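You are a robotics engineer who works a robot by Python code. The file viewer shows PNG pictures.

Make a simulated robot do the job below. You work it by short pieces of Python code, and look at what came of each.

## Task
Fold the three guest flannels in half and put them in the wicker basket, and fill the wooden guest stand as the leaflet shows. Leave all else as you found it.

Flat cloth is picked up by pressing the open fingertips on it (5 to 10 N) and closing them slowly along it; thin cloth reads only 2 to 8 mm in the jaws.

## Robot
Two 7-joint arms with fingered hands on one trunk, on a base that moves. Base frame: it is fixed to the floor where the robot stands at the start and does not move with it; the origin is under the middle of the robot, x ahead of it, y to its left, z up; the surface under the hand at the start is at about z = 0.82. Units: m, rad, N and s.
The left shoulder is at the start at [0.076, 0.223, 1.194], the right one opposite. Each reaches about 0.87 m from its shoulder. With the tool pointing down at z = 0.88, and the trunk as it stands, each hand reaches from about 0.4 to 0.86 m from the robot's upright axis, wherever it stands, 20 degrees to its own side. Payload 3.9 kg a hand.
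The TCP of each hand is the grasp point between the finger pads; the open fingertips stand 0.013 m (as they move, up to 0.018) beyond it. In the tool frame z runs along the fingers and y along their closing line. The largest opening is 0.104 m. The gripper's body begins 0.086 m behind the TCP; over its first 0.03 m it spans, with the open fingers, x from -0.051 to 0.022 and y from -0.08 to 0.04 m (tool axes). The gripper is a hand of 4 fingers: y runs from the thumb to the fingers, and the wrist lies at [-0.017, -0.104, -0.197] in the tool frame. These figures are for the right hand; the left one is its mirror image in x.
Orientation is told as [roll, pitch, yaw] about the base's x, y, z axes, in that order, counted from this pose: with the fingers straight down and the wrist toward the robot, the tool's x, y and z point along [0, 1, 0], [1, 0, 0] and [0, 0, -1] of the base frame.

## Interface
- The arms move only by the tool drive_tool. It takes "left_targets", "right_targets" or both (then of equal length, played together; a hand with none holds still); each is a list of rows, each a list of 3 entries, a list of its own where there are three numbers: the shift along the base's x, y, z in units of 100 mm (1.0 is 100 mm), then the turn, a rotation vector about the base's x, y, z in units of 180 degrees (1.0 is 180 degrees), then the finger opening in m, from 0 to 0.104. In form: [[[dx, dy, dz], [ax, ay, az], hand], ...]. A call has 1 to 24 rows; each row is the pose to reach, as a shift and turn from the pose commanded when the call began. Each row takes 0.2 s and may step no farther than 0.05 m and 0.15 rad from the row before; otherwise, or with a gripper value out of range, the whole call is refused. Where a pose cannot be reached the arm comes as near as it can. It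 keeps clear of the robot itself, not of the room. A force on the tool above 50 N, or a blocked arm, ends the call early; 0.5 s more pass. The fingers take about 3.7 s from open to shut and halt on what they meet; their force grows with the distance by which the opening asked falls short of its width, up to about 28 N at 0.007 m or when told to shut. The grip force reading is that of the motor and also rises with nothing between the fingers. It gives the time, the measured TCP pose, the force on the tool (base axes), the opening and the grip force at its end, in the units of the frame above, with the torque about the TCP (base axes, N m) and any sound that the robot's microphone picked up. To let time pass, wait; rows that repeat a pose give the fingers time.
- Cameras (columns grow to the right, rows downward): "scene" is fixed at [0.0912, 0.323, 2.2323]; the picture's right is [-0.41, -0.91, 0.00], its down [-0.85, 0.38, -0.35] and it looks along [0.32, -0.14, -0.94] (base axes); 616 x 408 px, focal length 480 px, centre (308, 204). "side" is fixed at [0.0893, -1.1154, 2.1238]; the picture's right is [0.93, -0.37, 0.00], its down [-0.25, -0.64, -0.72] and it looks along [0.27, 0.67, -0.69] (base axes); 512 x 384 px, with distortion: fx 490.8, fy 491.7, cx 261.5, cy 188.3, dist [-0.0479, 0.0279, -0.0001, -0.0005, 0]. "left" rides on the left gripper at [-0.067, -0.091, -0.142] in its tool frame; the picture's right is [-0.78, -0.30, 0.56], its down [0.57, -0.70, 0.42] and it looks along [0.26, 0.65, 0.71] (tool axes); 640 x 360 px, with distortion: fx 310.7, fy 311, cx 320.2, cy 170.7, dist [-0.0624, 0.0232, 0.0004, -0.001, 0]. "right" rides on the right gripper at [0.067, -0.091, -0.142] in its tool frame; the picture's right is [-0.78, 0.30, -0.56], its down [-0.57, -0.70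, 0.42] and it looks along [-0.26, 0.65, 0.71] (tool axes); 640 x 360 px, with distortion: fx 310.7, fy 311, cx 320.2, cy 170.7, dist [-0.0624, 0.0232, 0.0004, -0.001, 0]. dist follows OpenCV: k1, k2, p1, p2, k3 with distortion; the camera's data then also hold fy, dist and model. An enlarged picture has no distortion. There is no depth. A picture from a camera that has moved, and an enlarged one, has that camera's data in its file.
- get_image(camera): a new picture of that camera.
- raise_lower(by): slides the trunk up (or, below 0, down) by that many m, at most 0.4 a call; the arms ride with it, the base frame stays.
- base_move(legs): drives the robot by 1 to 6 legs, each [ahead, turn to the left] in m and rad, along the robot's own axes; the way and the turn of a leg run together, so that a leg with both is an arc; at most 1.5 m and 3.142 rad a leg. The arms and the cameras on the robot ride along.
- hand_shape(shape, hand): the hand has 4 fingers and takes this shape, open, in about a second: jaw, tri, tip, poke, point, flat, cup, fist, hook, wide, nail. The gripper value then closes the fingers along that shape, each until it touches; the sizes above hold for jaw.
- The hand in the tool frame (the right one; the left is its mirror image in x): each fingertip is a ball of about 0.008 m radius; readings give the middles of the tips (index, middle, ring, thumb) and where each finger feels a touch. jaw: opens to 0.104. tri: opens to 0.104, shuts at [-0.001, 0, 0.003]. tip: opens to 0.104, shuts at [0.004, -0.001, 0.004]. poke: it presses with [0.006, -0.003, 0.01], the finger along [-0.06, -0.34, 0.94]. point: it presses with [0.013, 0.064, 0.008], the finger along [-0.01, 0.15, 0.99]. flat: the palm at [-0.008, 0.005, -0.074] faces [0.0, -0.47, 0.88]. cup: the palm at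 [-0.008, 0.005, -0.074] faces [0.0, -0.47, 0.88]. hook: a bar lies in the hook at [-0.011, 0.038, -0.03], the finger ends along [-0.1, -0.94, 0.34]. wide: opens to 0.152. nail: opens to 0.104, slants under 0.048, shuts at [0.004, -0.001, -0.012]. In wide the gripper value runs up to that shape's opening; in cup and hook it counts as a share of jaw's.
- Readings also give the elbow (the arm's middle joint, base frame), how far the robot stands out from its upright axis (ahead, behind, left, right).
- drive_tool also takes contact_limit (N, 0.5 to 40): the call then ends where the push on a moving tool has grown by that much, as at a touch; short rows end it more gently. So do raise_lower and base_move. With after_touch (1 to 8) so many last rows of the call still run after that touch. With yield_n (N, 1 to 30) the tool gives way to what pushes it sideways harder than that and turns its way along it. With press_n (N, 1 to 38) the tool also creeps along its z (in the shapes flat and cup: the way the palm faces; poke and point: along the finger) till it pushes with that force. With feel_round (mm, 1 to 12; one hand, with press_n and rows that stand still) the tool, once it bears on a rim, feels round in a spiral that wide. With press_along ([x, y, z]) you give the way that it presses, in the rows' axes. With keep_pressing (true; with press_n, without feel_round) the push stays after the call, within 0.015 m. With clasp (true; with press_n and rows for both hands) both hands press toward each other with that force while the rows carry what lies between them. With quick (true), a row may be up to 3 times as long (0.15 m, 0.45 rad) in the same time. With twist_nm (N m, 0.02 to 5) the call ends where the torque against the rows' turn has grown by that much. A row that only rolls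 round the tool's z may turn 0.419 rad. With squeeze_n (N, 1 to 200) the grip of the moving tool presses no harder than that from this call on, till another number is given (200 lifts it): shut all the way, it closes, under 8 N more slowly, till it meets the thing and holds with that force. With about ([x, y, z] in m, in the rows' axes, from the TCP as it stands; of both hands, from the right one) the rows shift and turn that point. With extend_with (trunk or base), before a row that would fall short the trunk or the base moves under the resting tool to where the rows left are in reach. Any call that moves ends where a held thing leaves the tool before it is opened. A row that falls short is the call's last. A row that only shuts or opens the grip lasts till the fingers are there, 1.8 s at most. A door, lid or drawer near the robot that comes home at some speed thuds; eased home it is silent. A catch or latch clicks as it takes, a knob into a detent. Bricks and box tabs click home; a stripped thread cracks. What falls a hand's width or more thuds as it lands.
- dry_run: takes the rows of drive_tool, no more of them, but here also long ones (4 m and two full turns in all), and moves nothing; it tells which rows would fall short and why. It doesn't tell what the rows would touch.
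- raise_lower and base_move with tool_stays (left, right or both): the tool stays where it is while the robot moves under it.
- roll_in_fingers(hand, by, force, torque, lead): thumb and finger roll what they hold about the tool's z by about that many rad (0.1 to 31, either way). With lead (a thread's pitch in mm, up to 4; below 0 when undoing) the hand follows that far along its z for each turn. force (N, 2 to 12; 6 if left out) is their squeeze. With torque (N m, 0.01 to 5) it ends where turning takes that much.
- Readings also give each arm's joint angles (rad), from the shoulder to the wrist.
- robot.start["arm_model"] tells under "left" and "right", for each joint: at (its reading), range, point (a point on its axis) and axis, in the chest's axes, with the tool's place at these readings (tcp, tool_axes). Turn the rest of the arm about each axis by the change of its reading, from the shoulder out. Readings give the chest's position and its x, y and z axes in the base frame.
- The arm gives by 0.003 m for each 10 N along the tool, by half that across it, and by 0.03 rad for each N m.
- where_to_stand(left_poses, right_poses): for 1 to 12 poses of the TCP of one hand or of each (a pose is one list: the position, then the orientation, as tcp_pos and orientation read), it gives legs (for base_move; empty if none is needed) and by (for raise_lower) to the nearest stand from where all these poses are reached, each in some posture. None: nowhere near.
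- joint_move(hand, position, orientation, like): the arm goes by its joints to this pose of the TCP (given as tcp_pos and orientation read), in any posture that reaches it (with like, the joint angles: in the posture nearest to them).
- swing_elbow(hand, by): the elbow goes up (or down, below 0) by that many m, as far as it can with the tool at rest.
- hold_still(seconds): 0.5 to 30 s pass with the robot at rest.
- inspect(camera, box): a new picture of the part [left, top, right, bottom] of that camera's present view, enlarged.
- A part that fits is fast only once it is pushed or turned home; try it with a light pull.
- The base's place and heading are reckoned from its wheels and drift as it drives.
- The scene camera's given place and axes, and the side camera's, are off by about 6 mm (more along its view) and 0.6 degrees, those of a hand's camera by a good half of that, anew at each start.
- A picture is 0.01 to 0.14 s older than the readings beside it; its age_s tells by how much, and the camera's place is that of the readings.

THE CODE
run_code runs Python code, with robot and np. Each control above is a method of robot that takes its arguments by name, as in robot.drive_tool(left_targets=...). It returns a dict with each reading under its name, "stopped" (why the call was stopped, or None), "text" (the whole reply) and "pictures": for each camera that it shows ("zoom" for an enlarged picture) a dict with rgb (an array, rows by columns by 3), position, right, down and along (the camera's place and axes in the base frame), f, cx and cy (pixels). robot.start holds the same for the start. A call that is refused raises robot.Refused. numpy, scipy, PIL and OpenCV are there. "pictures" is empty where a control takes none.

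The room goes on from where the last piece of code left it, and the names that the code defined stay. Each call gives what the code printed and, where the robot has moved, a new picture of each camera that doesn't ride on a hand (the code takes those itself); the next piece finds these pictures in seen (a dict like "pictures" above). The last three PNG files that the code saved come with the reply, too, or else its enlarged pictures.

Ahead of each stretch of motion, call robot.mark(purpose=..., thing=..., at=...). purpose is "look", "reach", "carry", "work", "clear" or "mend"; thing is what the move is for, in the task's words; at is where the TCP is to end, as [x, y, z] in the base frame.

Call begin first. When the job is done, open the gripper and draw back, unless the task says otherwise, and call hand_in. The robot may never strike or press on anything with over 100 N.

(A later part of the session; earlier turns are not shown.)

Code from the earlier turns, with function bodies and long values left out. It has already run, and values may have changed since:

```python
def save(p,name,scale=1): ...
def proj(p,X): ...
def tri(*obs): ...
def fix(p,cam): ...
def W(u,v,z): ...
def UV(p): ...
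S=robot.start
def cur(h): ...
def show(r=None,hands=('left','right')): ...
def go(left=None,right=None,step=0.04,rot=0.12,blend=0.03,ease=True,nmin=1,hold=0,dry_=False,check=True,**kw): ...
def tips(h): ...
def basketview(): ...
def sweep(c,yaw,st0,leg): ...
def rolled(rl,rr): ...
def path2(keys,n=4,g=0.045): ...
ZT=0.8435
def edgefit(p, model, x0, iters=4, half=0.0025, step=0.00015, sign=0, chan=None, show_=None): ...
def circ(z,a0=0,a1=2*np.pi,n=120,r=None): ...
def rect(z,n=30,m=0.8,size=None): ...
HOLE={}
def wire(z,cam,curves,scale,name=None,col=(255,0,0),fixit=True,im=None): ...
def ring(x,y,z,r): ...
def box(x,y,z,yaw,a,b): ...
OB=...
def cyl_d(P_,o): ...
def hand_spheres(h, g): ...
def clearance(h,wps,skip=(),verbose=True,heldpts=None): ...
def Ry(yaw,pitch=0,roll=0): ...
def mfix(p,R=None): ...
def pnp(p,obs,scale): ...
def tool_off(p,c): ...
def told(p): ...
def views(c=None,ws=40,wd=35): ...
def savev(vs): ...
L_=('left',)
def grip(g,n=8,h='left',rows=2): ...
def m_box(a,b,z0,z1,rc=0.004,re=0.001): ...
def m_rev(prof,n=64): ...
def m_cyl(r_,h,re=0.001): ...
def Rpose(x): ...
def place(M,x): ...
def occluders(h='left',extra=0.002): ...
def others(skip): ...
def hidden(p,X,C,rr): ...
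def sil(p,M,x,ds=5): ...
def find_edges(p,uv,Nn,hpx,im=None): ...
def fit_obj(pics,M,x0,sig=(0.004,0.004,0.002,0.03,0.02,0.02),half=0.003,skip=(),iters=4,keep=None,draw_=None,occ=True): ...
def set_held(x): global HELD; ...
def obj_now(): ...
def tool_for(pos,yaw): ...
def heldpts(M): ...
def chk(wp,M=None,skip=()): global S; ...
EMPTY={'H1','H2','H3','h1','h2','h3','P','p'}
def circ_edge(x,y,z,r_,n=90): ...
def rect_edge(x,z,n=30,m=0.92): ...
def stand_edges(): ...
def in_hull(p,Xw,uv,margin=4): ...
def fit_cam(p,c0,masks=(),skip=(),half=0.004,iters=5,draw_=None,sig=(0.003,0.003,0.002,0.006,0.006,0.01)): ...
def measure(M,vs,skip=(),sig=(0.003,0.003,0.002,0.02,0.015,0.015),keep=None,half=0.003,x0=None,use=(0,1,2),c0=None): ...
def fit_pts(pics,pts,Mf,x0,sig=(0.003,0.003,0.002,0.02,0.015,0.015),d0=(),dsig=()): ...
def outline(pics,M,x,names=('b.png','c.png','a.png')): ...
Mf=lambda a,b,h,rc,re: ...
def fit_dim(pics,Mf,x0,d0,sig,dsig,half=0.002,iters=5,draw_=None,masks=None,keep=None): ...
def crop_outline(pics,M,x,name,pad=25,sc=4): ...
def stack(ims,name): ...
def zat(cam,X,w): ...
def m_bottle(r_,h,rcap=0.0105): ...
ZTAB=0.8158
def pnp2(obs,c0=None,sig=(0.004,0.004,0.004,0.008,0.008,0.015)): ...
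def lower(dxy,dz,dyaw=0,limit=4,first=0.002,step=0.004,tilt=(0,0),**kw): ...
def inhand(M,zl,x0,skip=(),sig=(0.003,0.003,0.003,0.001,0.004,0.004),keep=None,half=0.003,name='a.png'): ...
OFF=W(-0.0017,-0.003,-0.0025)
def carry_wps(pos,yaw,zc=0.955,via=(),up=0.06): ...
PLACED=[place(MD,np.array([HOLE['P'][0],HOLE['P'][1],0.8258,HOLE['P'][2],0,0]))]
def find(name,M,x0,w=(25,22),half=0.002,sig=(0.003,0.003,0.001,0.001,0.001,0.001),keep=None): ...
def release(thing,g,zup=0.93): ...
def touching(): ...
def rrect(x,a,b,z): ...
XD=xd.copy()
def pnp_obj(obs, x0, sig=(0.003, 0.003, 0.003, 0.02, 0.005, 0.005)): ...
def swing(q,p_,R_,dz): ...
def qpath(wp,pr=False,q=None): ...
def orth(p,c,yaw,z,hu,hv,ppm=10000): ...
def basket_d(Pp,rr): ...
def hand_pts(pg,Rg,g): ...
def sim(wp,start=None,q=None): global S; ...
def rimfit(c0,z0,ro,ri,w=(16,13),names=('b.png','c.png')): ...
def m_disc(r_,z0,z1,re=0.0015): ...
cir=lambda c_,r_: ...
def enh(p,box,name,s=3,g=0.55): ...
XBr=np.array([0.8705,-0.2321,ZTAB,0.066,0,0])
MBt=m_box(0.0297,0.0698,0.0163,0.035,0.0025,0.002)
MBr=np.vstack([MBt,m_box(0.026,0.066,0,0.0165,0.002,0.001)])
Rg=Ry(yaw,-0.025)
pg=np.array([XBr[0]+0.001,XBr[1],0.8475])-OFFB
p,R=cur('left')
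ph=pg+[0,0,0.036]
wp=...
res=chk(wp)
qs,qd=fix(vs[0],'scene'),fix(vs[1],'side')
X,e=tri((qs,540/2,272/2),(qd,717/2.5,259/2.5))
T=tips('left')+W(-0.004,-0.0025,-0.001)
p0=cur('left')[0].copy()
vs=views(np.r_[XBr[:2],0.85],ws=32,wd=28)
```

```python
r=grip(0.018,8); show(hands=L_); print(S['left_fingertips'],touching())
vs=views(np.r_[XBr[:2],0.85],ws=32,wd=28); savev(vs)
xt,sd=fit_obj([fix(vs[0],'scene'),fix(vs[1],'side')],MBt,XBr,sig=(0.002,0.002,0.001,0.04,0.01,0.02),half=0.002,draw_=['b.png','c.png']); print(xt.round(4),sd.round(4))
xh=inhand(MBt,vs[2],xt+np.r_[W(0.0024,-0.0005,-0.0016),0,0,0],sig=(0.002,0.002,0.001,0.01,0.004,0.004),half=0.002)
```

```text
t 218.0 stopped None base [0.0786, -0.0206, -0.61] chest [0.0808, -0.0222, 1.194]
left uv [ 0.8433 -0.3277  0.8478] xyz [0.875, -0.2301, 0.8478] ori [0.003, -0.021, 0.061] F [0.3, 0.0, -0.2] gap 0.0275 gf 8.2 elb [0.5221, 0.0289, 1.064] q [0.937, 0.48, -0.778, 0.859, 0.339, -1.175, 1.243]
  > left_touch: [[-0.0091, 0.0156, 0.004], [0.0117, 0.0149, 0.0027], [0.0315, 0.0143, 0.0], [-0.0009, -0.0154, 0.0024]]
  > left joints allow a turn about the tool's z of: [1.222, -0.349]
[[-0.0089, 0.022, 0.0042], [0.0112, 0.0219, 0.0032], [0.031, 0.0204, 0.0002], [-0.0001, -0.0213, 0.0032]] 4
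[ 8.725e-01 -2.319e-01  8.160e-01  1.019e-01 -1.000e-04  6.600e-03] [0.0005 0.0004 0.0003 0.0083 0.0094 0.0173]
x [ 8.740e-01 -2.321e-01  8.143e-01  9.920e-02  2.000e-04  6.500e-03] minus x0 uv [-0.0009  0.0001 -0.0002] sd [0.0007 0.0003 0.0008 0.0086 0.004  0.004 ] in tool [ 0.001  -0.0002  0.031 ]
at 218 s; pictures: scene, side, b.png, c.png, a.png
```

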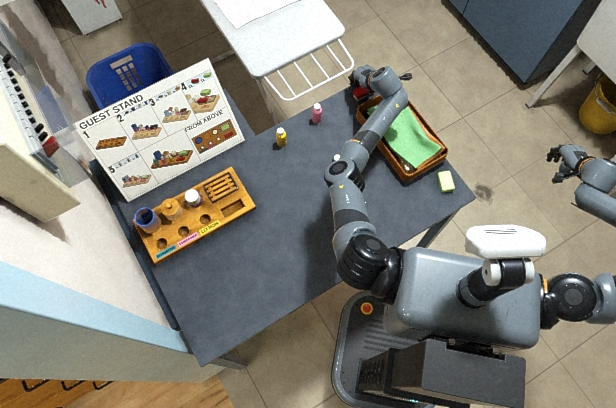

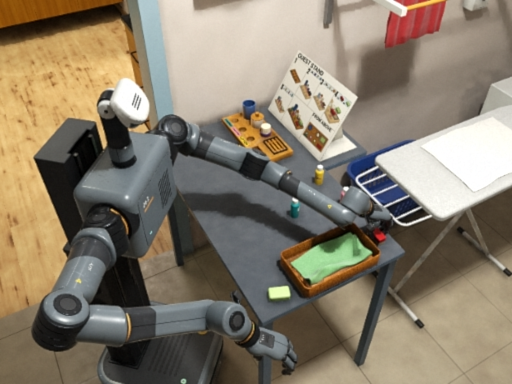

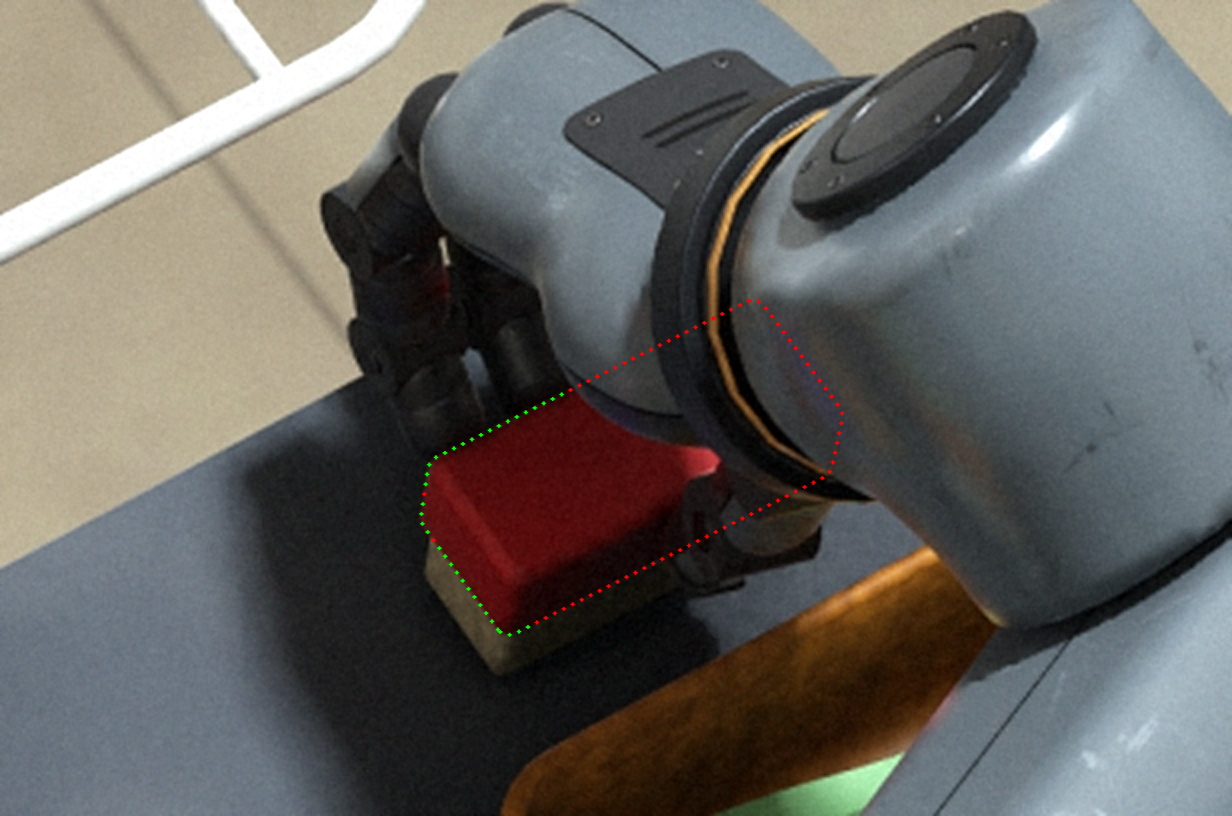

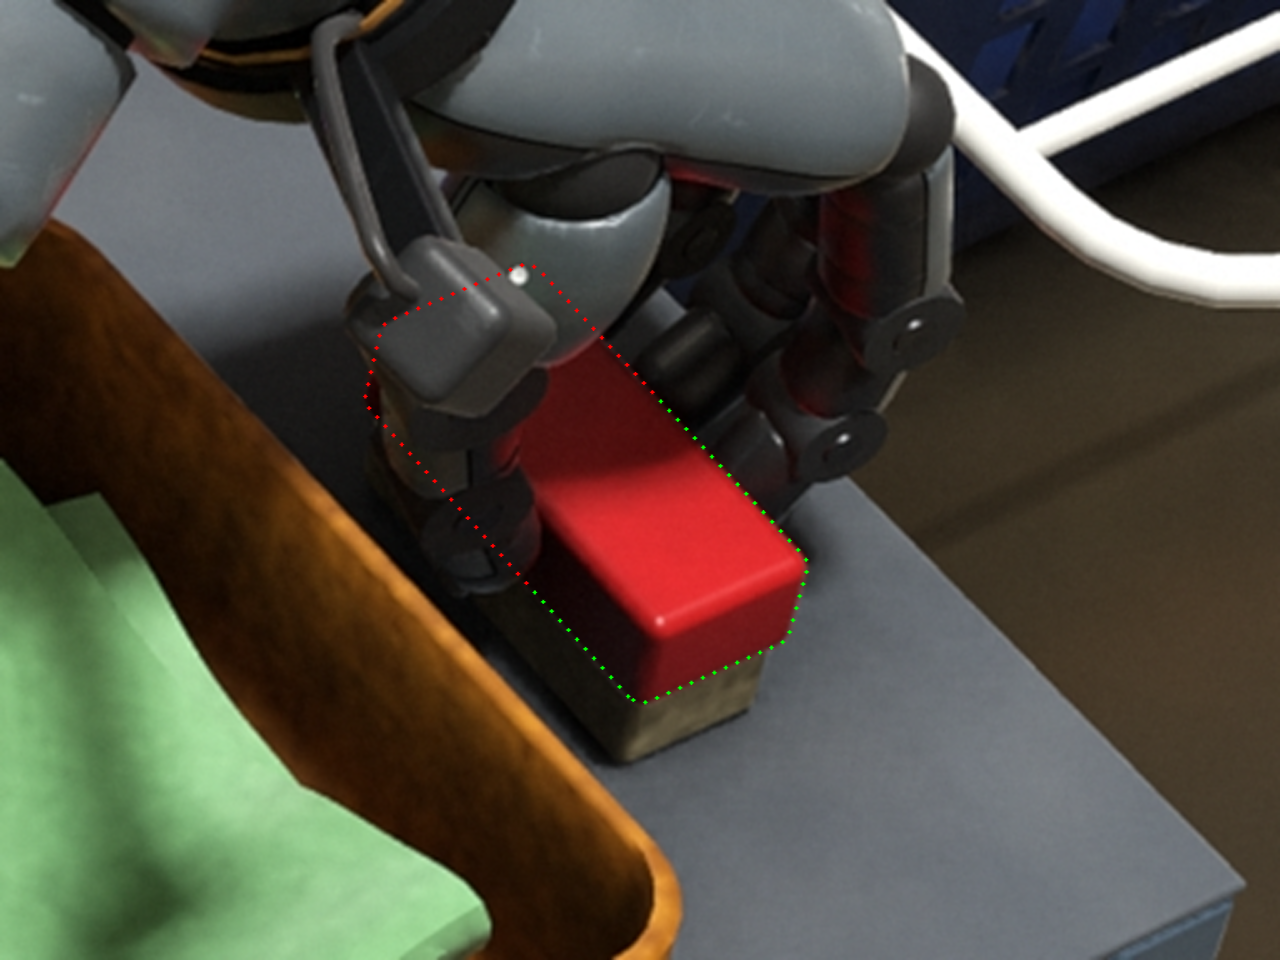

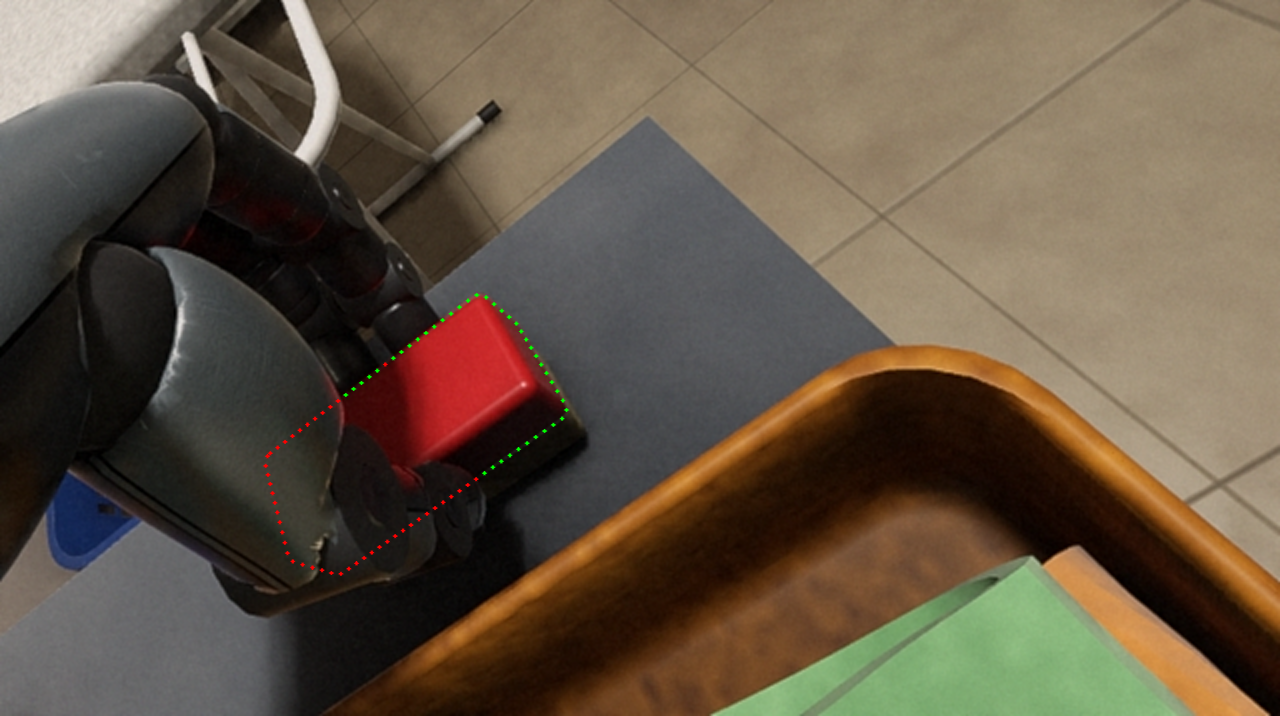

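```python
xh[3]=0.1; set_held(xh); p,R=cur('left'); Hp=HOLE['p']
pt,Rt=tool_for([Hp[0],Hp[1],ZT+0.004],Hp[2]); print(pt)
wp=[(p+[0.001,0,0.07],R),(np.array([0.835,-0.15,0.96]),Ry(0.06,-0.021)),(np.array([0.745,0.12,0.955]),Ry(0.08,-0.021)),(pt+[0.005,-0.03,0.04],Rt),(pt+[0,0,0.018],Rt),(pt,Rt)]
res=chk(wp,MBr,skip=('dish',)); assert min(v for k,v in res.items() if k!='ikerr')>0.008
robot.mark(purpose='carry',thing='red nail brush',at=[float(pt[0]),float(pt[1]),float(pt[2]-0.022)])
r=go(left=wp,step=0.04,blend=0.02); show(hands=L_); print(S['left_fingertips'])
vs=views(obj_now()[:3]+[0,0,0.015],ws=32,wd=22)
x,pics,c=measure(MBt,vs,sig=(0.003,0.003,0.002,0.02,0.015,0.015),skip=('dish',))
print('to pocket uv',UV(np.r_[Hp[:2]-x[:2],0]),'dyaw',Hp[2]-x[3])
```

```text
[0.65698605 0.33054339 0.88103474]
left {'held-pink': 0.03, 'ikerr': 0.0} elbow [0.197 0.377 1.063] q [-0.89  0.68  0.64  2.18  0.67 -0.99  0.55]
t 222.4 stopped None base [0.0786, -0.0206, -0.61] chest [0.0807, -0.022, 1.1939]
left uv [0.69   0.2547 0.881 ] xyz [0.6567, 0.3312, 0.881] ori [0.002, -0.031, 0.094] F [0.3, 0.0, -0.5] gap 0.0275 gf 7.8 elb [0.1969, 0.3779, 1.0639] q [-0.895, 0.682, 0.653, 2.182, 0.677, -0.986, 0.55]
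  > left_touch: [[-0.0092, 0.0161, 0.0039], [0.0111, 0.0152, 0.0034], [0.0315, 0.0137, -0.0001], [-0.0004, -0.0142, 0.0035]]
  > left joints allow a turn about the tool's z of: [3.665, -1.396]
[[-0.0089, 0.022, 0.0042], [0.0112, 0.0219, 0.0032], [0.031, 0.0209, -0.0001], [-0.0001, -0.0213, 0.0032]]
cam [-1.  -3.5 -2.8] [-0.21  0.01  0.44] (83, 0.0) tool off [-0.002  -0.0031 -0.0031]
obj [ 0.6569  0.3293  0.8458  0.1257 -0.0025 -0.0021] minus expected uv [ 0.0009  0.     -0.0016] [-0.0073 -0.0023  0.0014] sd [0.0005 0.0003 0.0004 0.0084 0.0085 0.0136]
to pocket uv [-0.0008 -0.0007  0.    ] dyaw 0.0028363085551808
at 222 s; pictures: scene, side, b.png, c.png, a.png
```

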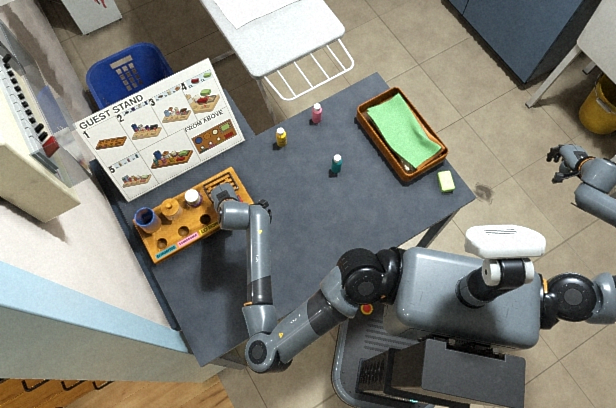

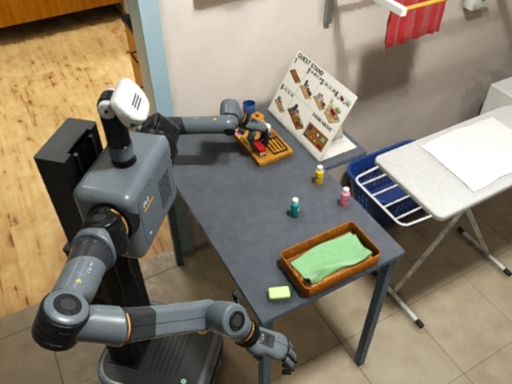

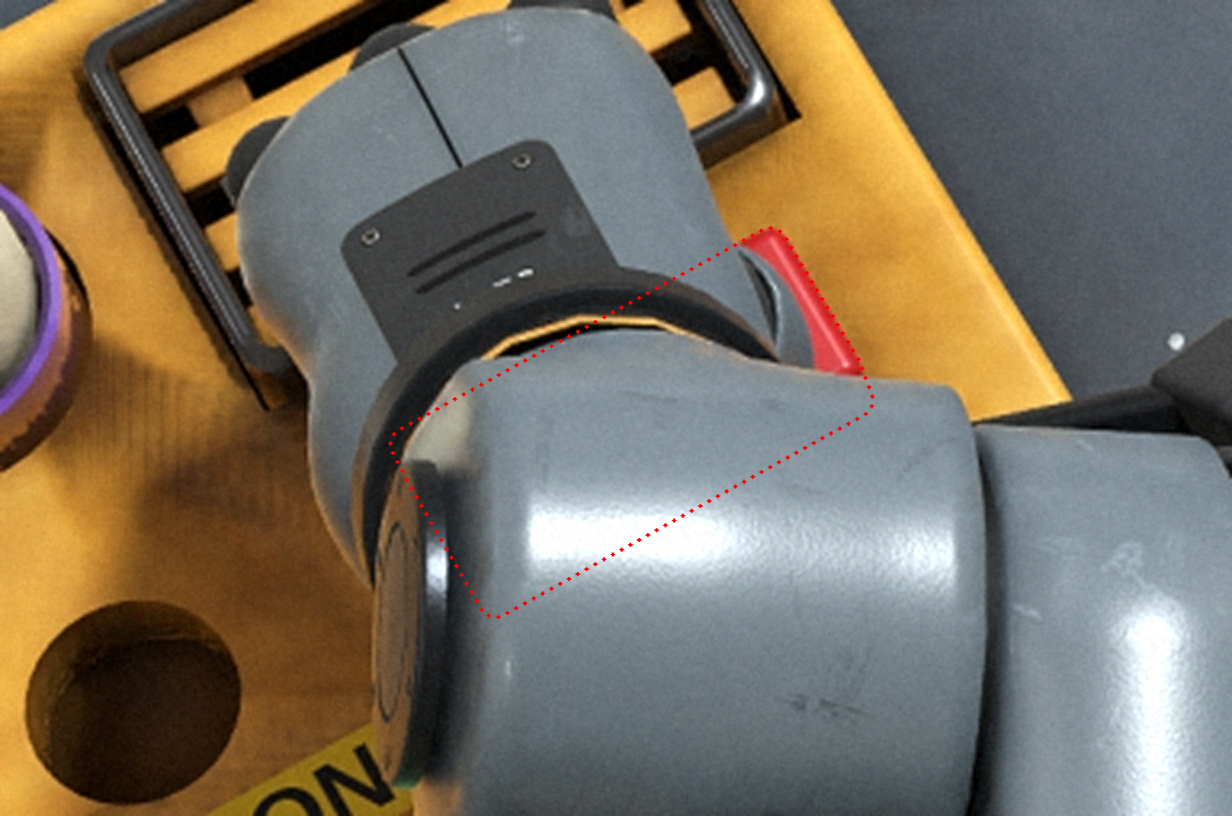

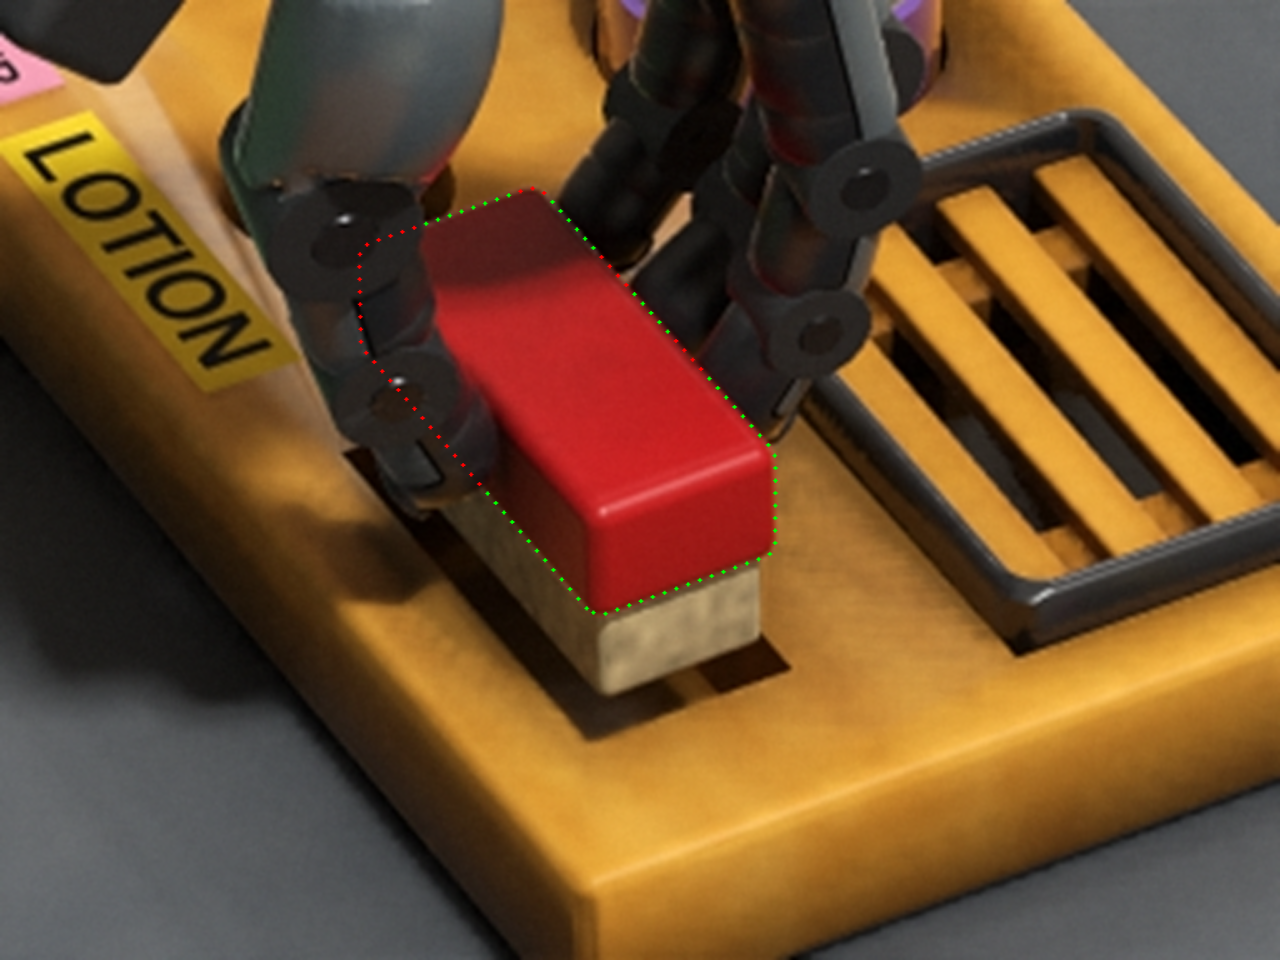

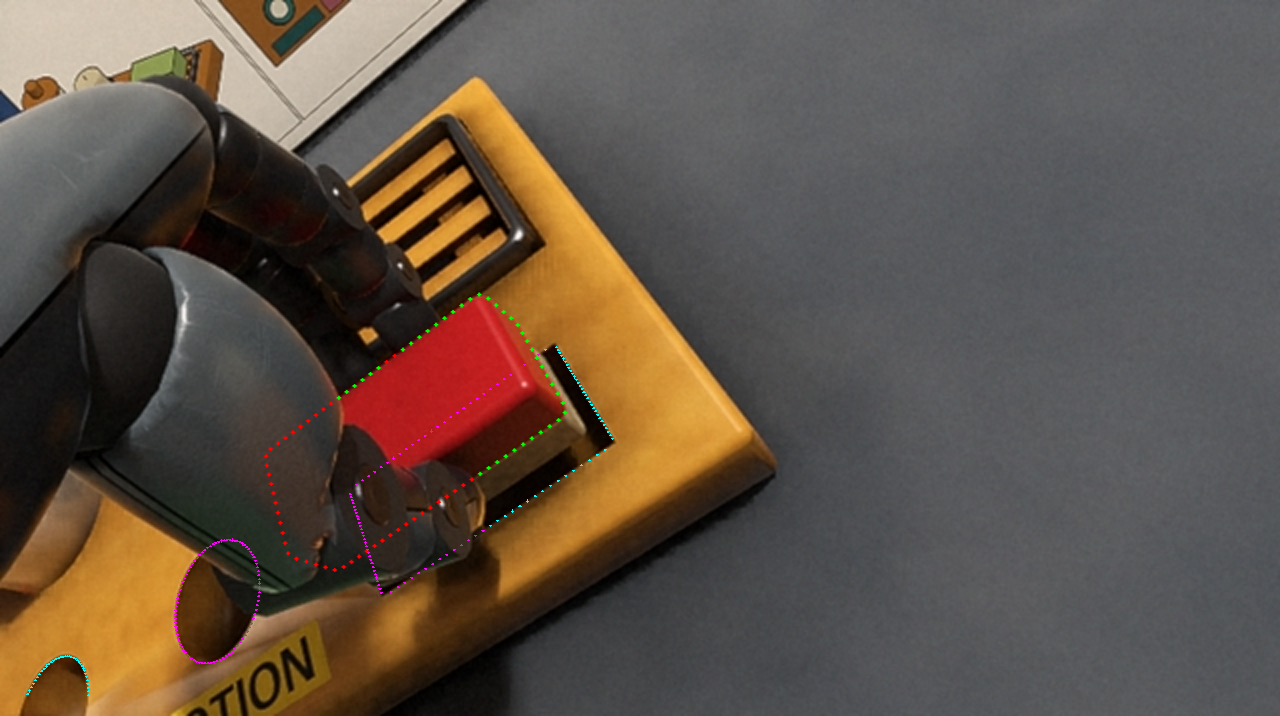

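```python
set_held(x); d=(Hp[:2]-x[:2])*1.0; p0=cur('left')[0].copy()
r=lower(d,0.025,limit=4,first=0.002,step=0.004)
print('moved uv',UV(cur('left')[0]-p0),'obj',obj_now().round(4))
vs=views(obj_now()[:3]+[0,0,0.03],ws=32,wd=22); save(vs[1],'a.png',2.5)
zs1=zat('scene',[0.467,-0.325,0.83],24); zs2=zat('side',[0.467,-0.325,0.83],24); save(zs1,'b.png',2); save(zs2,'c.png',2.5)
```

```text
went down 0.0207
t 224.7 stopped stopped in row 8 (left hand): the force on the tool changed by as much as was asked; the commanded pose now lies on the row's line, as far along as the tool got base [0.0786, -0.0206, -0.61] chest [0.0806, -0.0221, 1.1938]
left uv [0.6893 0.2537 0.8603] xyz [0.6561, 0.3301, 0.8603] ori [0.002, -0.031, 0.094] F [0.3, -0.1, 0.1] gap 0.0269 gf 8.0 elb [0.1961, 0.373, 1.056] q [-0.876, 0.661, 0.602, 2.15, 0.632, -0.953, 0.546]
  > left_touch: [[-0.0086, 0.0169, 0.004], [0.0104, 0.0151, 0.003], [0.0311, 0.0147, 0.0002], [0.0002, -0.015, 0.0046]]
  > left joints allow a turn about the tool's z of: [3.665, -3.84]
  > stopped in row 8 (left hand): the force on the tool changed by as much as was asked; the commanded pose now lies on the row's line, as far along as the tool got
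moved uv [-0.0007 -0.001  -0.0207] obj [ 0.6563  0.3282  0.8251  0.1257 -0.0025 -0.0021]
at 225 s; pictures: scene, side, a.png, b.png, c.png
```

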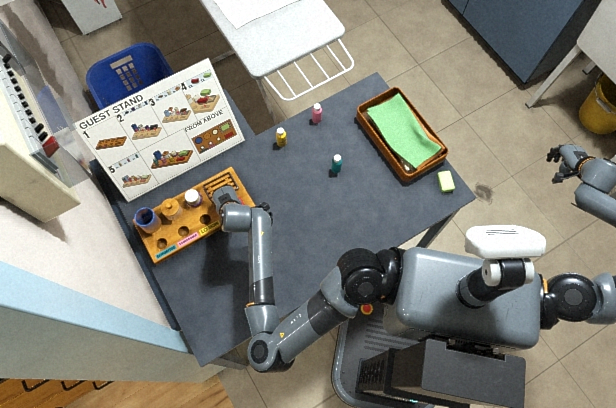

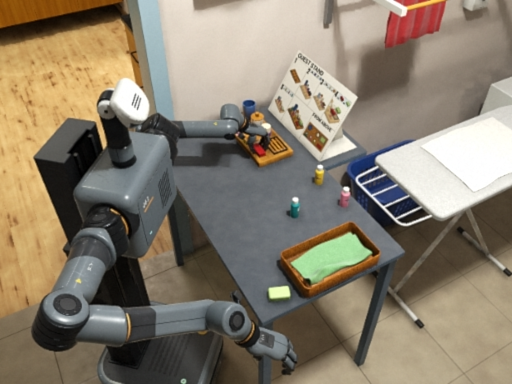

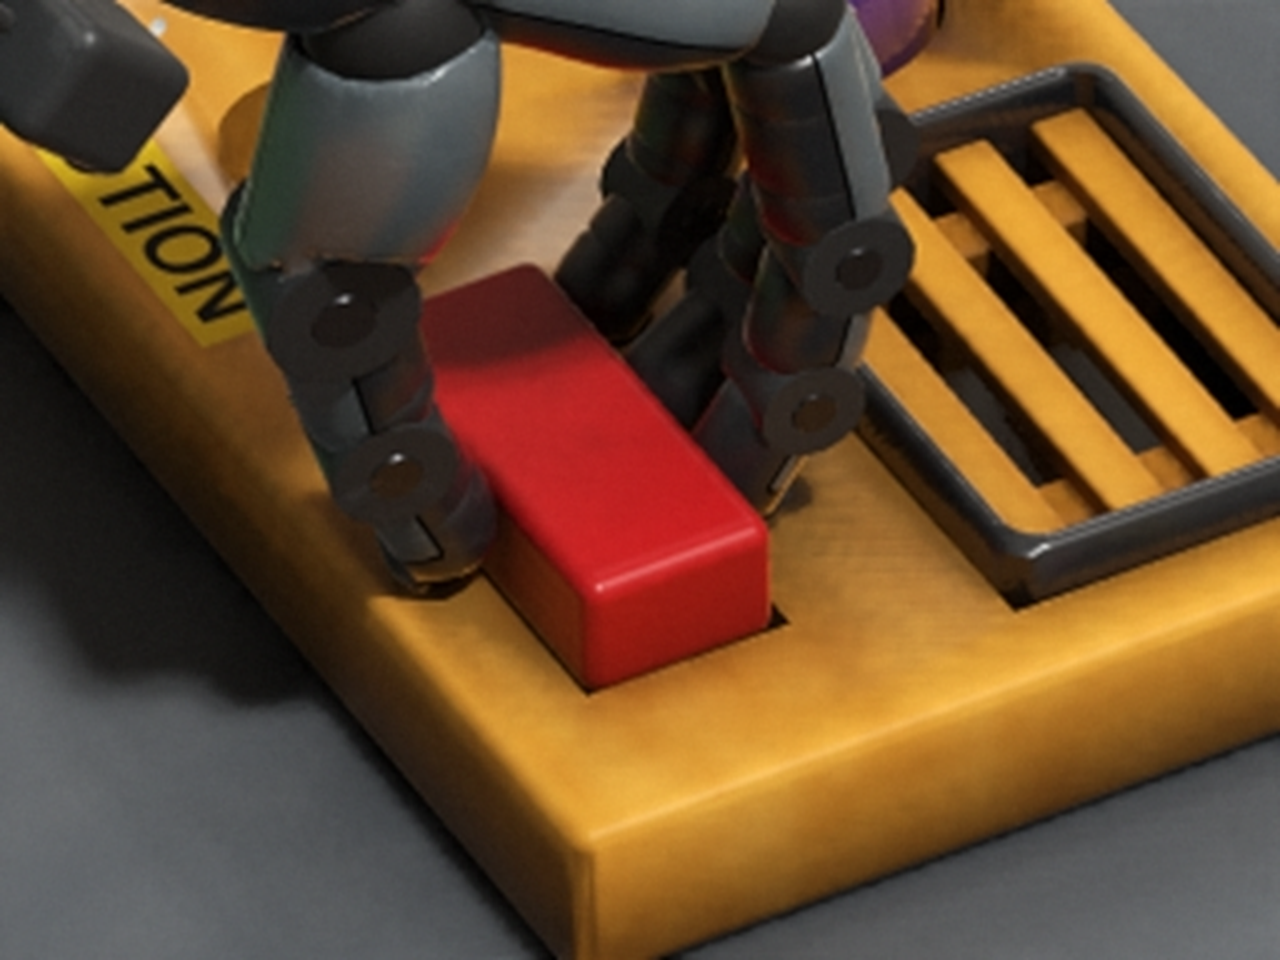

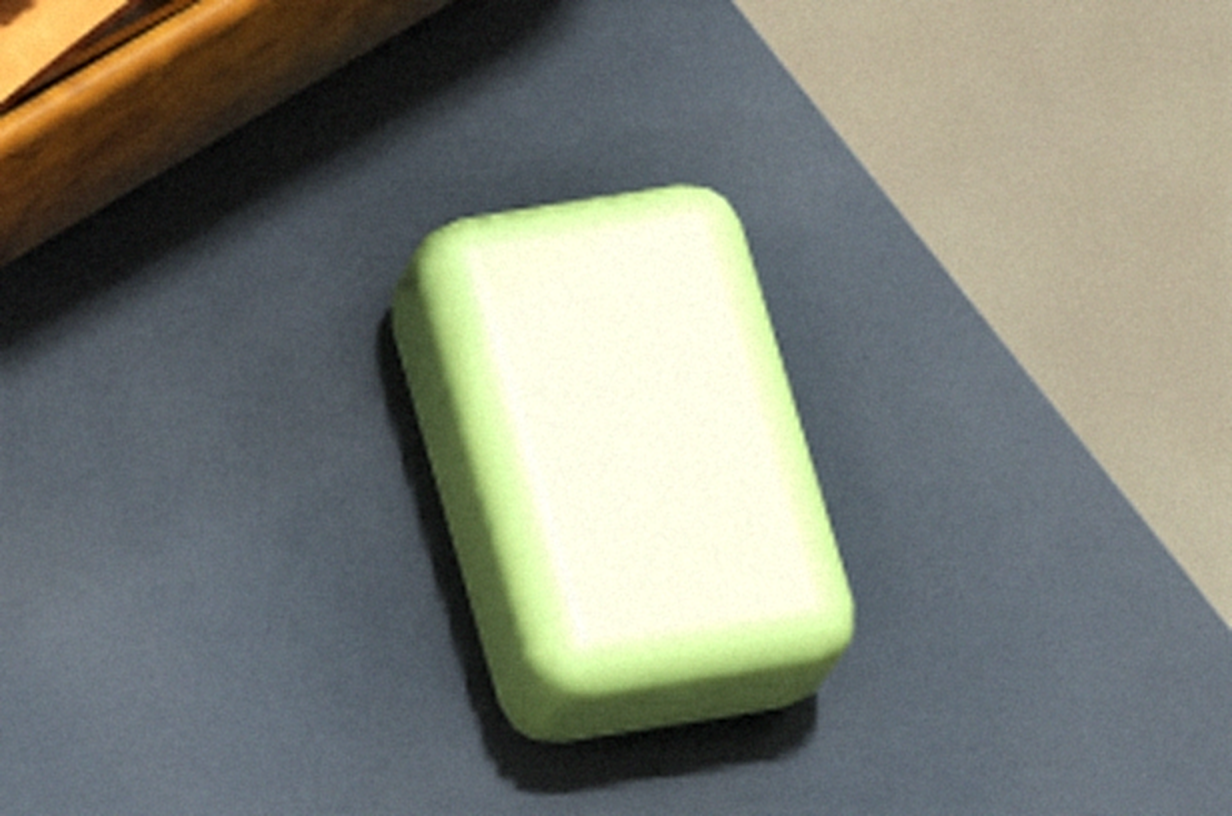

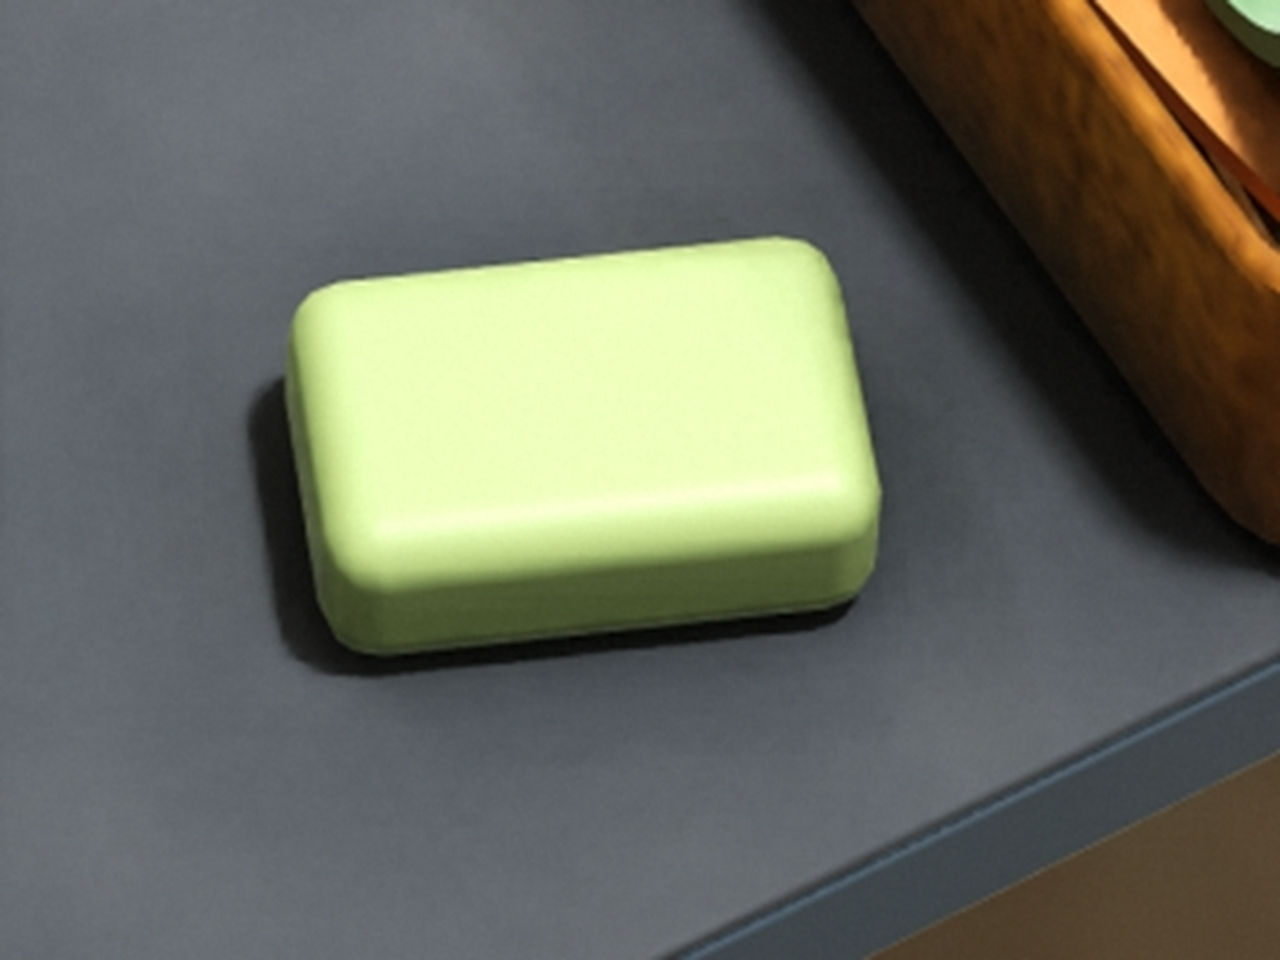

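```python
EMPTY.discard('p'); PLACED.append(place(MBr,np.r_[Hp[:2],0.8235,Hp[2],0,0])); OB['brush']=[Hp[0],Hp[1],0.036,0.859]
xs=fit_pts([zs1,zs2],[[(570,202),(690,184),(735,207),(800,425),(854,620),(820,690),(680,724),(555,742),(507,716),(445,505),(392,305),(425,238)],[(560,259),(330,282),(290,335),(285,385),(305,510),(325,620),(385,656),(610,633),(830,607),(874,570),(881,490),(855,365),(820,250),(775,237)]],lambda a,b,z1,re:m_box(a,b,0,z1,re+0.0001,re),[0.467,-0.325,ZTAB,-0.25-np.pi/2,0,0],sig=(0.005,0.005,1e-5,0.1,1e-4,1e-4),d0=(0.042,0.066,0.024,0.006),dsig=(0.004,0.004,0.004,0.002))
XS=xs[:6].copy(); MS=m_box(xs[6],xs[7],0,xs[8],xs[9]+0.0001,xs[9]); print(UV(XS[:3]))
yaw=XS[3]; Rg=Ry(yaw,-0.025); pg=told([XS[0],XS[1],ZTAB+0.0145+0.0036]); p,R=cur('left')
print('basket',basket_d(*hand_pts(pg,Rg,0.064)))
for a,b,ya,yb in[((0.72,0.15),(0.63,-0.16),-0.25,-1.0),((0.74,0.12),(0.64,-0.18),-0.3,-1.1)]:
    wp=[(p+[0,0,0.04],R,0.045),(np.array([0.685,0.27,0.935]),Ry(0.0),0.064),(np.array([*a,0.945]),Ry(ya),0.064),(np.array([*b,0.945]),Ry(yb),0.064),(pg+[0.008,0.008,0.09],Rg,0.064),(pg+[0,0,0.05],Rg,0.064),(pg,Rg,0.064)]
    o=sim(wp); print([np.round(a_,2) for a_ in o]); chk(wp,skip=('dish','brush')); go(left=wp,dry_=True)
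    ph=told([XD[0],XD[1],0.856+0.018]); Rh=Ry(0.1,-0.025)
    wb=[(pg+[0,0,0.085],Rg),(np.array([*b,0.955]),Ry(yb)),(np.array([0.75,0.15,0.95]),Ry(-0.3)),(ph+[0,-0.02,0.04],Rh),(ph,Rh)]
    print('   back',[np.round(a_,2) for a_ in sim(wb,(pg,Rg),o[0])])
```

```text
res mm [-0.  -0.  -0.1 -0.2 -0.4 -0.   0.1 -0.  -0.1  0.  -0.1 -0.2  0.1  0.2
 -0.2  0.2 -0.  -0.   0.3  0.4  0.   0.1  0.2  0.  -0.1  0.1]
x [ 0.4688 -0.3225  0.8158 -1.829   0.     -0.      0.0416  0.0657  0.0233
  0.0061] sd [0.0001 0.0001 0.     0.0067 0.0001 0.0001 0.0007 0.0005 0.0004 0.0008]
[ 0.4293 -0.3735  0.8158]
basket 0.03323931274674276
[array([ 0.62,  0.7 , -0.97,  1.97,  0.94, -0.99, -0.05]), array([0.5 , 0.13, 1.02]), np.float64(0.17), np.float64(1.11), np.float64(0.0), np.float64(7.12)]
left {'ikerr': 0.0} elbow [0.501 0.13  1.016] q [ 0.62  0.68 -0.96  1.96  0.93 -1.   -0.06]
N 25 every row is in reach 
   back [array([-0.76,  0.95,  0.56,  1.9 ,  0.77, -0.92,  0.61]), array([0.28, 0.39, 1.08]), np.float64(0.2), np.float64(1.14), np.float64(0.0), np.float64(6.89)]
[array([ 0.61,  0.69, -0.96,  1.97,  0.94, -1.  , -0.06]), array([0.5 , 0.13, 1.02]), np.float64(0.25), np.float64(1.11), np.float64(0.0), np.float64(7.03)]
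left {'ikerr': 0.0} elbow [0.499 0.13  1.013] q [ 0.61  0.67 -0.95  1.96  0.93 -1.01 -0.06]
N 25 every row is in reach 
   back [array([-0.75,  0.94,  0.57,  1.9 ,  0.77, -0.93,  0.6 ]), array([0.28, 0.39, 1.08]), np.float64(0.25), np.float64(1.13), np.float64(0.0), np.float64(6.57)]
at 225 s; pictures: scene, side
```

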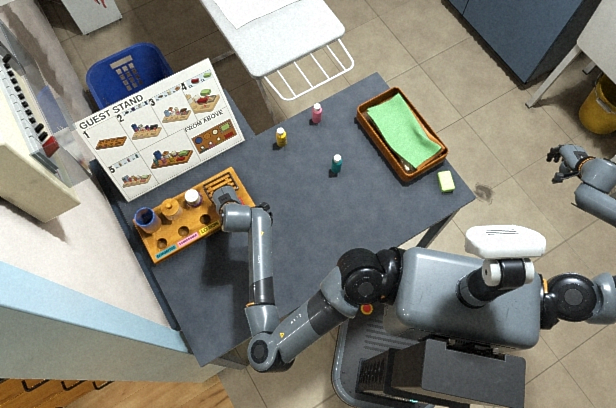

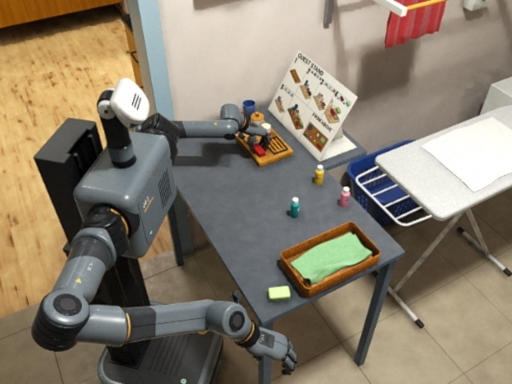

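```python
pg=told([XS[0],XS[1],ZTAB+0.014+0.0036])-Rg@np.array([0.003,0,0])
wp=[(p+[0,0,0.04],R,0.045),(np.array([0.685,0.27,0.935]),Ry(0.0),0.064),(np.array([0.735,0.12,0.945]),Ry(-0.3),0.064),(np.array([0.635,-0.175,0.945]),Ry(-1.1),0.064),(pg+[0.008,0.008,0.09],Rg,0.064),(pg+[0,0,0.05],Rg,0.064),(pg,Rg,0.064)]
release('red nail brush',0.04); show(hands=L_)
robot.mark(purpose='reach',thing='green soap',at=[float(a) for a in pg])
r=go(left=wp,step=0.042,blend=0.025); show(hands=L_); print(tips('left')+OFF)
vs=views(ws=36,wd=32); savev(vs)
xh=inhand(MS,vs[2],XS,sig=(0.003,0.003,0.003,0.01,0.004,0.004))
```

```text
t 226.1 stopped None base [0.0786, -0.0206, -0.61] chest [0.0808, -0.022, 1.1938]
left uv [0.6894 0.2537 0.8599] xyz [0.6562, 0.3301, 0.8599] ori [0.002, -0.031, 0.094] F [0.2, -0.1, -0.4] gap 0.0411 gf 0.0 elb [0.1961, 0.373, 1.056] q [-0.876, 0.661, 0.602, 2.15, 0.63, -0.951, 0.546]
  > left joints allow a turn about the tool's z of: [3.665, -3.84]
t 231.2 stopped None base [0.0786, -0.0206, -0.61] chest [0.0807, -0.0223, 1.1941]
left uv [ 0.4283 -0.3697  0.8359] xyz [0.4674, -0.3188, 0.8359] ori [-0.005, -0.024, -1.829] F [0.2, -0.2, -0.2] gap 0.0626 gf 0.1 elb [0.499, 0.1341, 1.0141] q [0.6, 0.682, -0.948, 1.976, 0.929, -1.012, -0.061]
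  > left joints allow a turn about the tool's z of: [3.142, -2.094]
[[ 0.44535496 -0.3568052   0.83128993]
 [ 0.46582294 -0.36348153  0.83011158]
 [ 0.48826785 -0.36902245  0.83318796]
 [ 0.47606936 -0.28280956  0.8297304 ]]
x [ 4.6930e-01 -3.2260e-01  8.1540e-01 -1.8305e+00  0.0000e+00 -1.0000e-04] minus x0 uv [ 0.0005 -0.0001 -0.0004] sd [0.0002 0.0007 0.001  0.0082 0.004  0.004 ] in tool [ 0.0034 -0.0007  0.0179]
at 231 s; pictures: scene, side, b.png, c.png, a.png
```

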